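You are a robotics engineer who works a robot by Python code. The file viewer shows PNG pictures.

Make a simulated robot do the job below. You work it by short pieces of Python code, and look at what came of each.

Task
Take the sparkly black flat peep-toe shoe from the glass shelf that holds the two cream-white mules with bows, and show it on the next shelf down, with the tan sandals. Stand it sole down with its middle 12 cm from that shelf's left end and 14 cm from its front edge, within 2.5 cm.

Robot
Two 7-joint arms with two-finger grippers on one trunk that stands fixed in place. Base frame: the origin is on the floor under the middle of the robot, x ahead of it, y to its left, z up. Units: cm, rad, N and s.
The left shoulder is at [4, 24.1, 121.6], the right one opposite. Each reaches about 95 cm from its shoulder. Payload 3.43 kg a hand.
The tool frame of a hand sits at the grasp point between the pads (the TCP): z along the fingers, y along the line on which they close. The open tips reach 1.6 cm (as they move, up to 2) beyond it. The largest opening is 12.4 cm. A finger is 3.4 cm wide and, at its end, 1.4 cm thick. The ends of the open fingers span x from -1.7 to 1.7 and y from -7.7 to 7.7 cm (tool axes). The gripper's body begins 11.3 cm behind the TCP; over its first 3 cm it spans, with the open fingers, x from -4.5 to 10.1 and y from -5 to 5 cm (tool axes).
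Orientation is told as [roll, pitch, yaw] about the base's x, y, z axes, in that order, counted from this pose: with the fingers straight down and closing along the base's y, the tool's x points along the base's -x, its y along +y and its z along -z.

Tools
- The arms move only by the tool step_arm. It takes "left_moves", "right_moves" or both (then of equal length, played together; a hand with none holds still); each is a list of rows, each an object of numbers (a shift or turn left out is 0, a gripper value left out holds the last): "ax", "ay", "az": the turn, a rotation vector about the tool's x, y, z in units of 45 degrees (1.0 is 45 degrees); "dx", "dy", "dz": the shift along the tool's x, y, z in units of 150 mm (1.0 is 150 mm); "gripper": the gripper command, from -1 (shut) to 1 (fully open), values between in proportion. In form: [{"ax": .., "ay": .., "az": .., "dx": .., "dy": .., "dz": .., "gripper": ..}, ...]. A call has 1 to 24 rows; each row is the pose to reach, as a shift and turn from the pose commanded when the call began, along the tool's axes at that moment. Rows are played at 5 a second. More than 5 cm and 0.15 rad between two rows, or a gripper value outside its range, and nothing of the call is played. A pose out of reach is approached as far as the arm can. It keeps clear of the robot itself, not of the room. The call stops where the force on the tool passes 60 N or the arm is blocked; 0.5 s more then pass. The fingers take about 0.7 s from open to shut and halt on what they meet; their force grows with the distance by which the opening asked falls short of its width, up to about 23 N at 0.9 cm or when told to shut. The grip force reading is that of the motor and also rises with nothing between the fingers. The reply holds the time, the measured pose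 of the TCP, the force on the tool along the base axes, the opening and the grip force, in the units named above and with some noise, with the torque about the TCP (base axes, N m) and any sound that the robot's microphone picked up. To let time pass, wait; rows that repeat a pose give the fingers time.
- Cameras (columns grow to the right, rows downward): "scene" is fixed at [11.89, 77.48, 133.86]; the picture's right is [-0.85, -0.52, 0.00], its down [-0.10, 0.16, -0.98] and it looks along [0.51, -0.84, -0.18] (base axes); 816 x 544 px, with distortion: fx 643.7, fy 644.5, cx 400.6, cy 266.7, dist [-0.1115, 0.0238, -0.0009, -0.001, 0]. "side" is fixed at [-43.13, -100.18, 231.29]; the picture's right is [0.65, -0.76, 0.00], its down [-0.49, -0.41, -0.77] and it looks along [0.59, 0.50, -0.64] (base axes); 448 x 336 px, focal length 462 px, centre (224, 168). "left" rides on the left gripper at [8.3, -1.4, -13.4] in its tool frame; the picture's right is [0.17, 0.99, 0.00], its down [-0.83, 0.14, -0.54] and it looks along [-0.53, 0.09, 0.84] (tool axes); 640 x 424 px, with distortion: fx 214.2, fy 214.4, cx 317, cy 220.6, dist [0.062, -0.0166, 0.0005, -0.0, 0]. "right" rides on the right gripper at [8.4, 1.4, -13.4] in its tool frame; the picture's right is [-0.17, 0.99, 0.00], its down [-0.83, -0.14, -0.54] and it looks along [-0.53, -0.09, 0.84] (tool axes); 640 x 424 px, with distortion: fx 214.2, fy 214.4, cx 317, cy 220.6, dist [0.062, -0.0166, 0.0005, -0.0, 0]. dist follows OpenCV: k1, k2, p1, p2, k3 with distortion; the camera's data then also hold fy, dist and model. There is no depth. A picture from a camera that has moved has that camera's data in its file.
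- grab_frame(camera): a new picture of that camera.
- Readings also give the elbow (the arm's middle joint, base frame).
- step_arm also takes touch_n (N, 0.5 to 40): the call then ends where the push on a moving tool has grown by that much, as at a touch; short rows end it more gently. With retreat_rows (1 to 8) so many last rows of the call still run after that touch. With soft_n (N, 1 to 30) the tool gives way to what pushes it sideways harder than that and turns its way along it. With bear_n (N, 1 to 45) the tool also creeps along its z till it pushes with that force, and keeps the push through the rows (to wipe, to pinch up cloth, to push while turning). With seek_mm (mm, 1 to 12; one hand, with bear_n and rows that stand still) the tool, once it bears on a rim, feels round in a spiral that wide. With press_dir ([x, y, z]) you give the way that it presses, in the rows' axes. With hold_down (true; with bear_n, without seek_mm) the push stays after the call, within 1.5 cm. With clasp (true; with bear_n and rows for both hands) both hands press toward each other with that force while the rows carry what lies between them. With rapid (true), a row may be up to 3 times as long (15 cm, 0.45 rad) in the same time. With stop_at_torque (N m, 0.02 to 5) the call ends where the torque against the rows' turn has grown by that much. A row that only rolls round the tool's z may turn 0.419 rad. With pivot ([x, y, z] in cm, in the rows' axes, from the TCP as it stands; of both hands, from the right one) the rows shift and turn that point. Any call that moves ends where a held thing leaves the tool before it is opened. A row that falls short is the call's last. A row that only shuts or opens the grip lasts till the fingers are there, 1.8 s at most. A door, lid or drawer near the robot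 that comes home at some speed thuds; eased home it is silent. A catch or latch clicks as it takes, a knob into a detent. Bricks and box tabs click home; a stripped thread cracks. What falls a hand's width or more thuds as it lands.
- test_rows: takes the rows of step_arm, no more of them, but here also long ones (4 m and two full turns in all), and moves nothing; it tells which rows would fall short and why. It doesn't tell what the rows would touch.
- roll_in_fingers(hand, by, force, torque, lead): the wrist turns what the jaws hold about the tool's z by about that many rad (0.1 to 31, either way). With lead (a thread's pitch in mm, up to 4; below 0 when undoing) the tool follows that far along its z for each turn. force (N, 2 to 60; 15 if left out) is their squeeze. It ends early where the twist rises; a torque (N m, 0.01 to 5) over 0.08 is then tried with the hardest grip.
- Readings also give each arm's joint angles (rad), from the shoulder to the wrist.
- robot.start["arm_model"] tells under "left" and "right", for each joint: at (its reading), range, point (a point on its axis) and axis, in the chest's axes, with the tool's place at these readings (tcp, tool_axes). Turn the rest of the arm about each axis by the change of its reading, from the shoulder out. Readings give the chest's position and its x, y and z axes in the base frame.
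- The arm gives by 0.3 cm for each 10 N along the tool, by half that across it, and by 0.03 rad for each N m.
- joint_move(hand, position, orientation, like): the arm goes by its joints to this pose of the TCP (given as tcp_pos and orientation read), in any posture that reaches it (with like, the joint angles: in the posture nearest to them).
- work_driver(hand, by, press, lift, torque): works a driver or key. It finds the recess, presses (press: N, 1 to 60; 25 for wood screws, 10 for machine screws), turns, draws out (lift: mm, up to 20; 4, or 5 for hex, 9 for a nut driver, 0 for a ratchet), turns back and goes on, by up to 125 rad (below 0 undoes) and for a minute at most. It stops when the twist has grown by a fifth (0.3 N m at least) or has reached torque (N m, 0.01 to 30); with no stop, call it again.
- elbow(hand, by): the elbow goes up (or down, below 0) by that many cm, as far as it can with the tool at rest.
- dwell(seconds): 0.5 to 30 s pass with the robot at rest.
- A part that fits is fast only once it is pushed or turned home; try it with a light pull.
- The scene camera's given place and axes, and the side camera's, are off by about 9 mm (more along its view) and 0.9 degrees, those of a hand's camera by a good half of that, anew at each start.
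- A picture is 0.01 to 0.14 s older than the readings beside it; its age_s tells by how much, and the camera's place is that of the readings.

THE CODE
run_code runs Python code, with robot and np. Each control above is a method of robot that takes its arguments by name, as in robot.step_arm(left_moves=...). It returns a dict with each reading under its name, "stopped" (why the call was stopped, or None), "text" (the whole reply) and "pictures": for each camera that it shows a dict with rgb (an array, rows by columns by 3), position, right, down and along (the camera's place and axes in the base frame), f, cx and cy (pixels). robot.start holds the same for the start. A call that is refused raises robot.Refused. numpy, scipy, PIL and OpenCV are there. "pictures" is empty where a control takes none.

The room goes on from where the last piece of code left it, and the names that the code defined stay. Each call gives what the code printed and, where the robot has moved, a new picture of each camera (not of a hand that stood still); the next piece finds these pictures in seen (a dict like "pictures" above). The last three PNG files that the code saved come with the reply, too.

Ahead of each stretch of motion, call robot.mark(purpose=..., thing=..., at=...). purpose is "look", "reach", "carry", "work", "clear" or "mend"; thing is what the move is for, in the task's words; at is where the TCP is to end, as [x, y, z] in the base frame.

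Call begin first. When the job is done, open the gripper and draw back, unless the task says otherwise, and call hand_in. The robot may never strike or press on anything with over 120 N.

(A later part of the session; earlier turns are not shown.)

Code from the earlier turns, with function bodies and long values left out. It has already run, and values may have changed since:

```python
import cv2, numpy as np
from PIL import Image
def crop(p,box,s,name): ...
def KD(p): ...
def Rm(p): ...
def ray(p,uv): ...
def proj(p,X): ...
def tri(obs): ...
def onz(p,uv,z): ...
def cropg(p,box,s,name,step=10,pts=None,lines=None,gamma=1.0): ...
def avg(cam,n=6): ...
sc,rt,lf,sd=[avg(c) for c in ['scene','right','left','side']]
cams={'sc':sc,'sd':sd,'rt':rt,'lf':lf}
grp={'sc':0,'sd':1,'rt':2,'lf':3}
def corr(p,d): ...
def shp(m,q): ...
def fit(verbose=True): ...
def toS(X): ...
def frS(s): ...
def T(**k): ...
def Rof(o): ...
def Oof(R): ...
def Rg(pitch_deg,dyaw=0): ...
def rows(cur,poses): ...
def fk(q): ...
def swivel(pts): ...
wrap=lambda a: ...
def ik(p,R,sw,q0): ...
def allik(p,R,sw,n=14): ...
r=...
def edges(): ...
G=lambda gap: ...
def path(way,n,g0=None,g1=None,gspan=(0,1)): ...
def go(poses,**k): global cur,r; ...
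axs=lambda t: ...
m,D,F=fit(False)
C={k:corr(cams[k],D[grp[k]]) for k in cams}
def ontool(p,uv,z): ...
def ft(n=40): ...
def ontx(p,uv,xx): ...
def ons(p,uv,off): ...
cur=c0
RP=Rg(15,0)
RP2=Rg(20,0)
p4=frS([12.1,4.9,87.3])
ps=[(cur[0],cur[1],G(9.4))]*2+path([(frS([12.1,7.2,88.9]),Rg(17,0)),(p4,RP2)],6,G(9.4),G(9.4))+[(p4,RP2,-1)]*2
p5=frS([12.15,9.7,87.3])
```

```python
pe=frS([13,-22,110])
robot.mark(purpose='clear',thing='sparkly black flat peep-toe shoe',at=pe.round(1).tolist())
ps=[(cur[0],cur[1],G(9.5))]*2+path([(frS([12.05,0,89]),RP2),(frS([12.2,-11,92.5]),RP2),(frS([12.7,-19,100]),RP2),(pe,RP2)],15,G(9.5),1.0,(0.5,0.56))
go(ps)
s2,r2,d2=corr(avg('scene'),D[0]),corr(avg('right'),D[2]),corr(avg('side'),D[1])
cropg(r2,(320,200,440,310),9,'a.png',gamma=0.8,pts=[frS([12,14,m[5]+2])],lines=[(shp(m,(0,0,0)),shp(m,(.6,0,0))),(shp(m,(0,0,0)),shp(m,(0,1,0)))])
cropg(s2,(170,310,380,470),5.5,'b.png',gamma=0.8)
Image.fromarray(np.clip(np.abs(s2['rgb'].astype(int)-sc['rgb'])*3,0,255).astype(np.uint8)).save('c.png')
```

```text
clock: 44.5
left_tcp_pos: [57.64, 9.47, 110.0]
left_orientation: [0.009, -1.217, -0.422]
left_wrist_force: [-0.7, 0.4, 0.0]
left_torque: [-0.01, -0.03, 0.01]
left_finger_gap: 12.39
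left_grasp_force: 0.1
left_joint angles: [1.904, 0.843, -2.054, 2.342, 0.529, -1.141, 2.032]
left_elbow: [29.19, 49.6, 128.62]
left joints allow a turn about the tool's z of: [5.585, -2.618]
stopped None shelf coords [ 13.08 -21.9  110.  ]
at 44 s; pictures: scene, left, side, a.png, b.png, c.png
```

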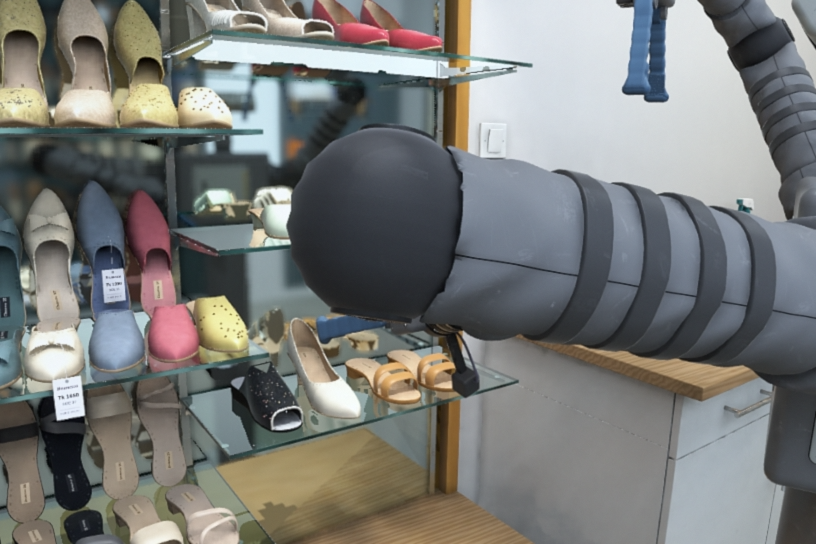

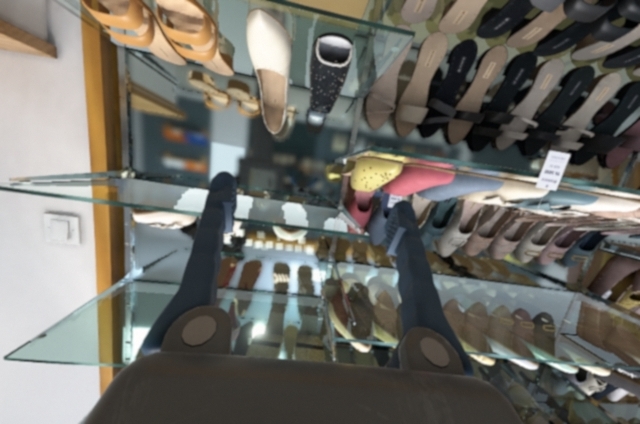

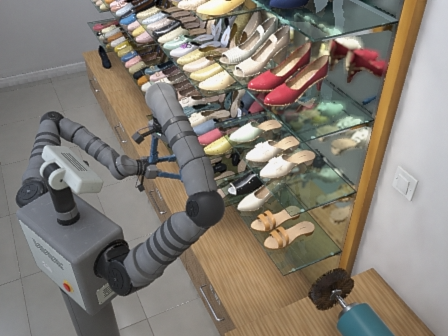

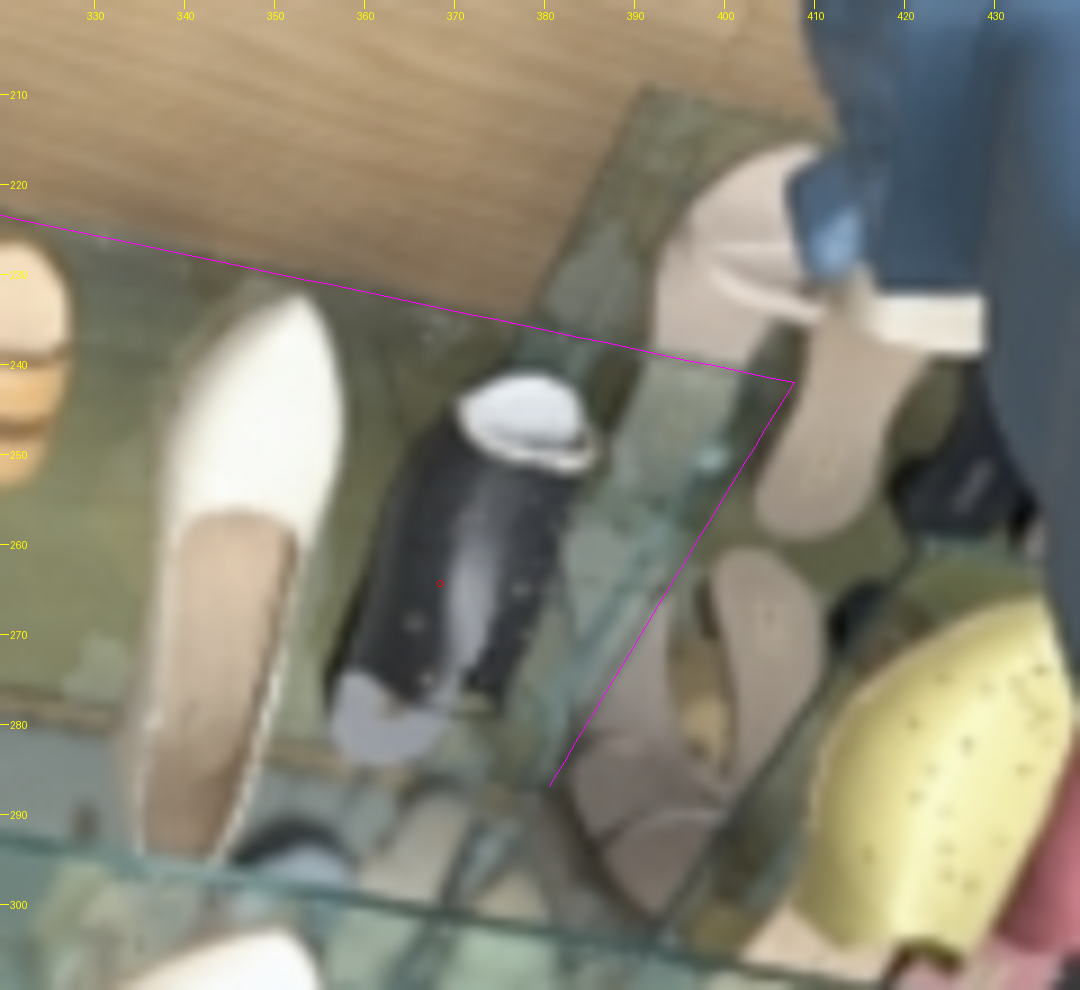

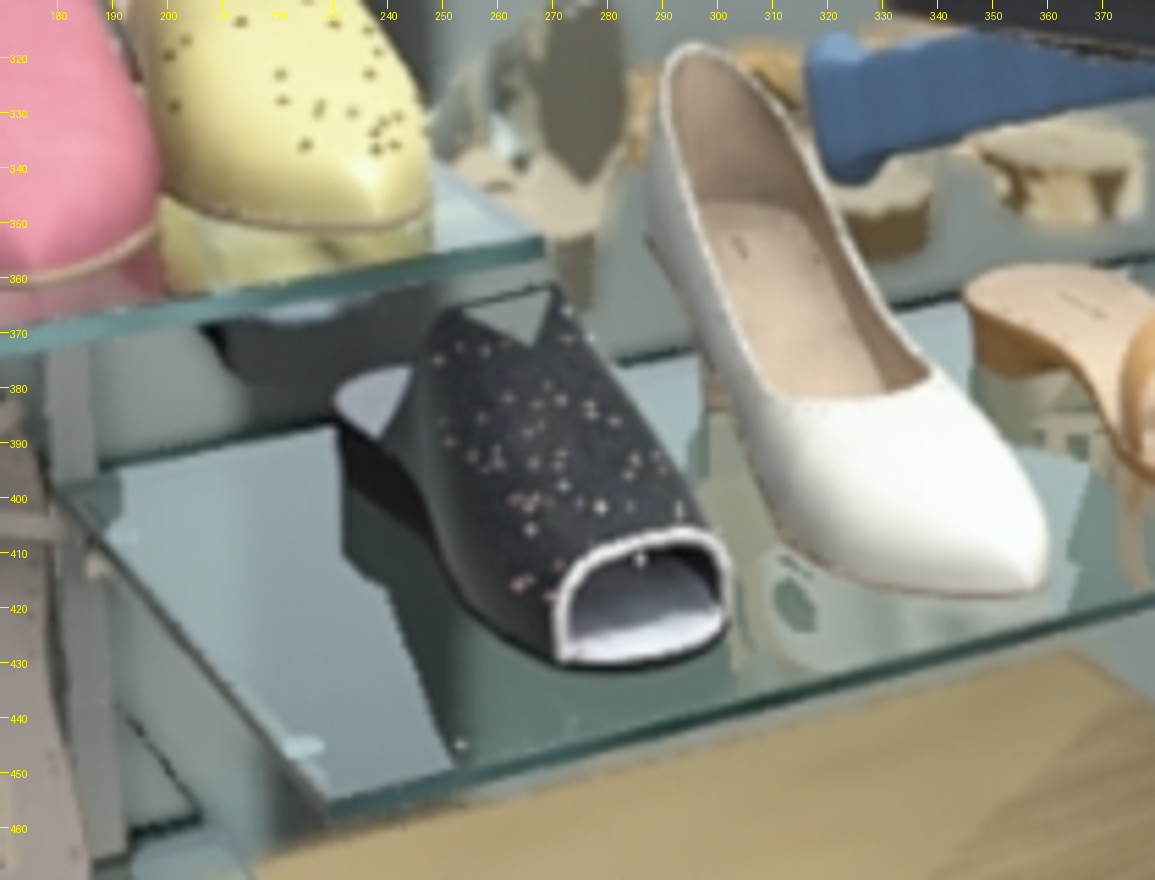

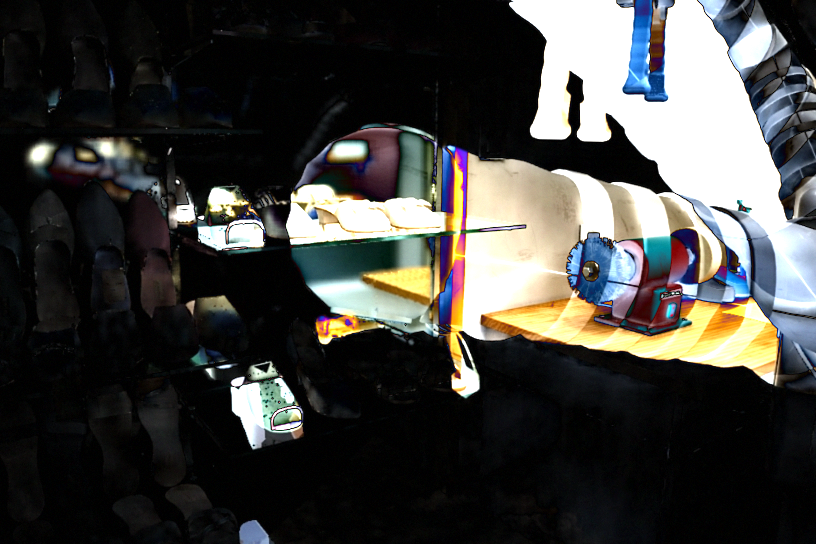

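```python
toe=toS(onz(r2,(379,241),m[5]+1.3));hl=toS(onz(r2,(361,284.3),m[5]+3))
a=toS(tri([(s2,(272,429)),(r2,(385,248))])[0]);b=toS(tri([(s2,(301,422)),(r2,(371,245))])[0])
h1=toS(onz(r2,(356.2,279),m[5]+3));h2=toS(onz(s2,(230.3,382.5),m[5]+3))
print('toe',toe,'heel',hl,'rim',a,b,'heel sides',h1,h2,'middle',(a[0]+b[0]+h1[0]+h2[0])/4,(toe[1]+hl[1])/2)
def pair(p,q,box,s,n):
    A=np.hstack([x['rgb'][box[1]:box[3],box[0]:box[2]] for x in (p,q)]);Image.fromarray(A).resize((A.shape[1]*s,A.shape[0]*s),Image.BICUBIC).save(n)
pair(sc,s2,(150,460,300,544),4,'a.png');pair(sd,d2,(180,20,340,280),4,'b.png')
```

```text
toe [12.22  1.53 85.32] heel [11.34 25.51 87.02] rim [ 8.78  3.9  85.28] [14.55  4.29 84.89] heel sides [14.6  22.81 87.02] [ 8.76 23.19 87.02] middle 11.6725 13.520000000000001
at 44 s; pictures: a.png, b.png
```

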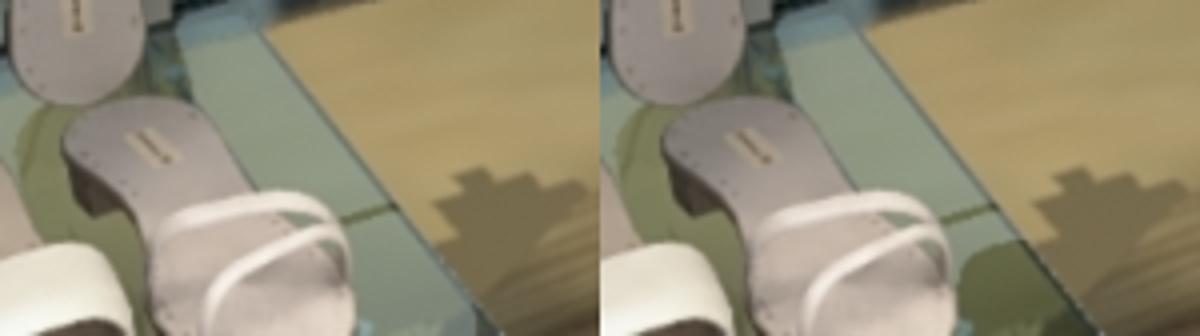

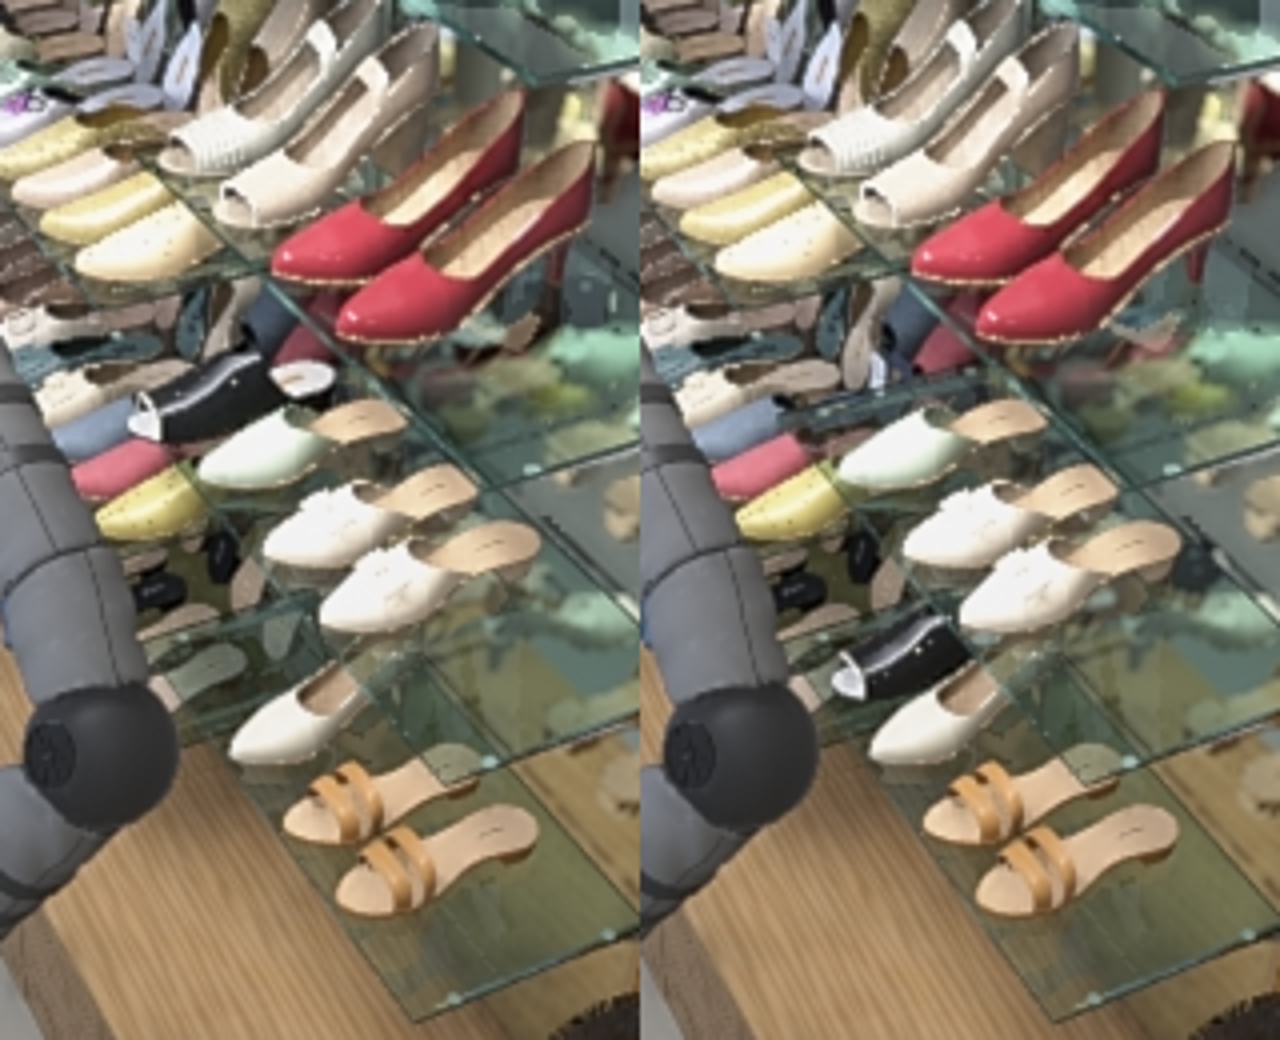

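Request:
hand_in()

```text
Handed in.
```

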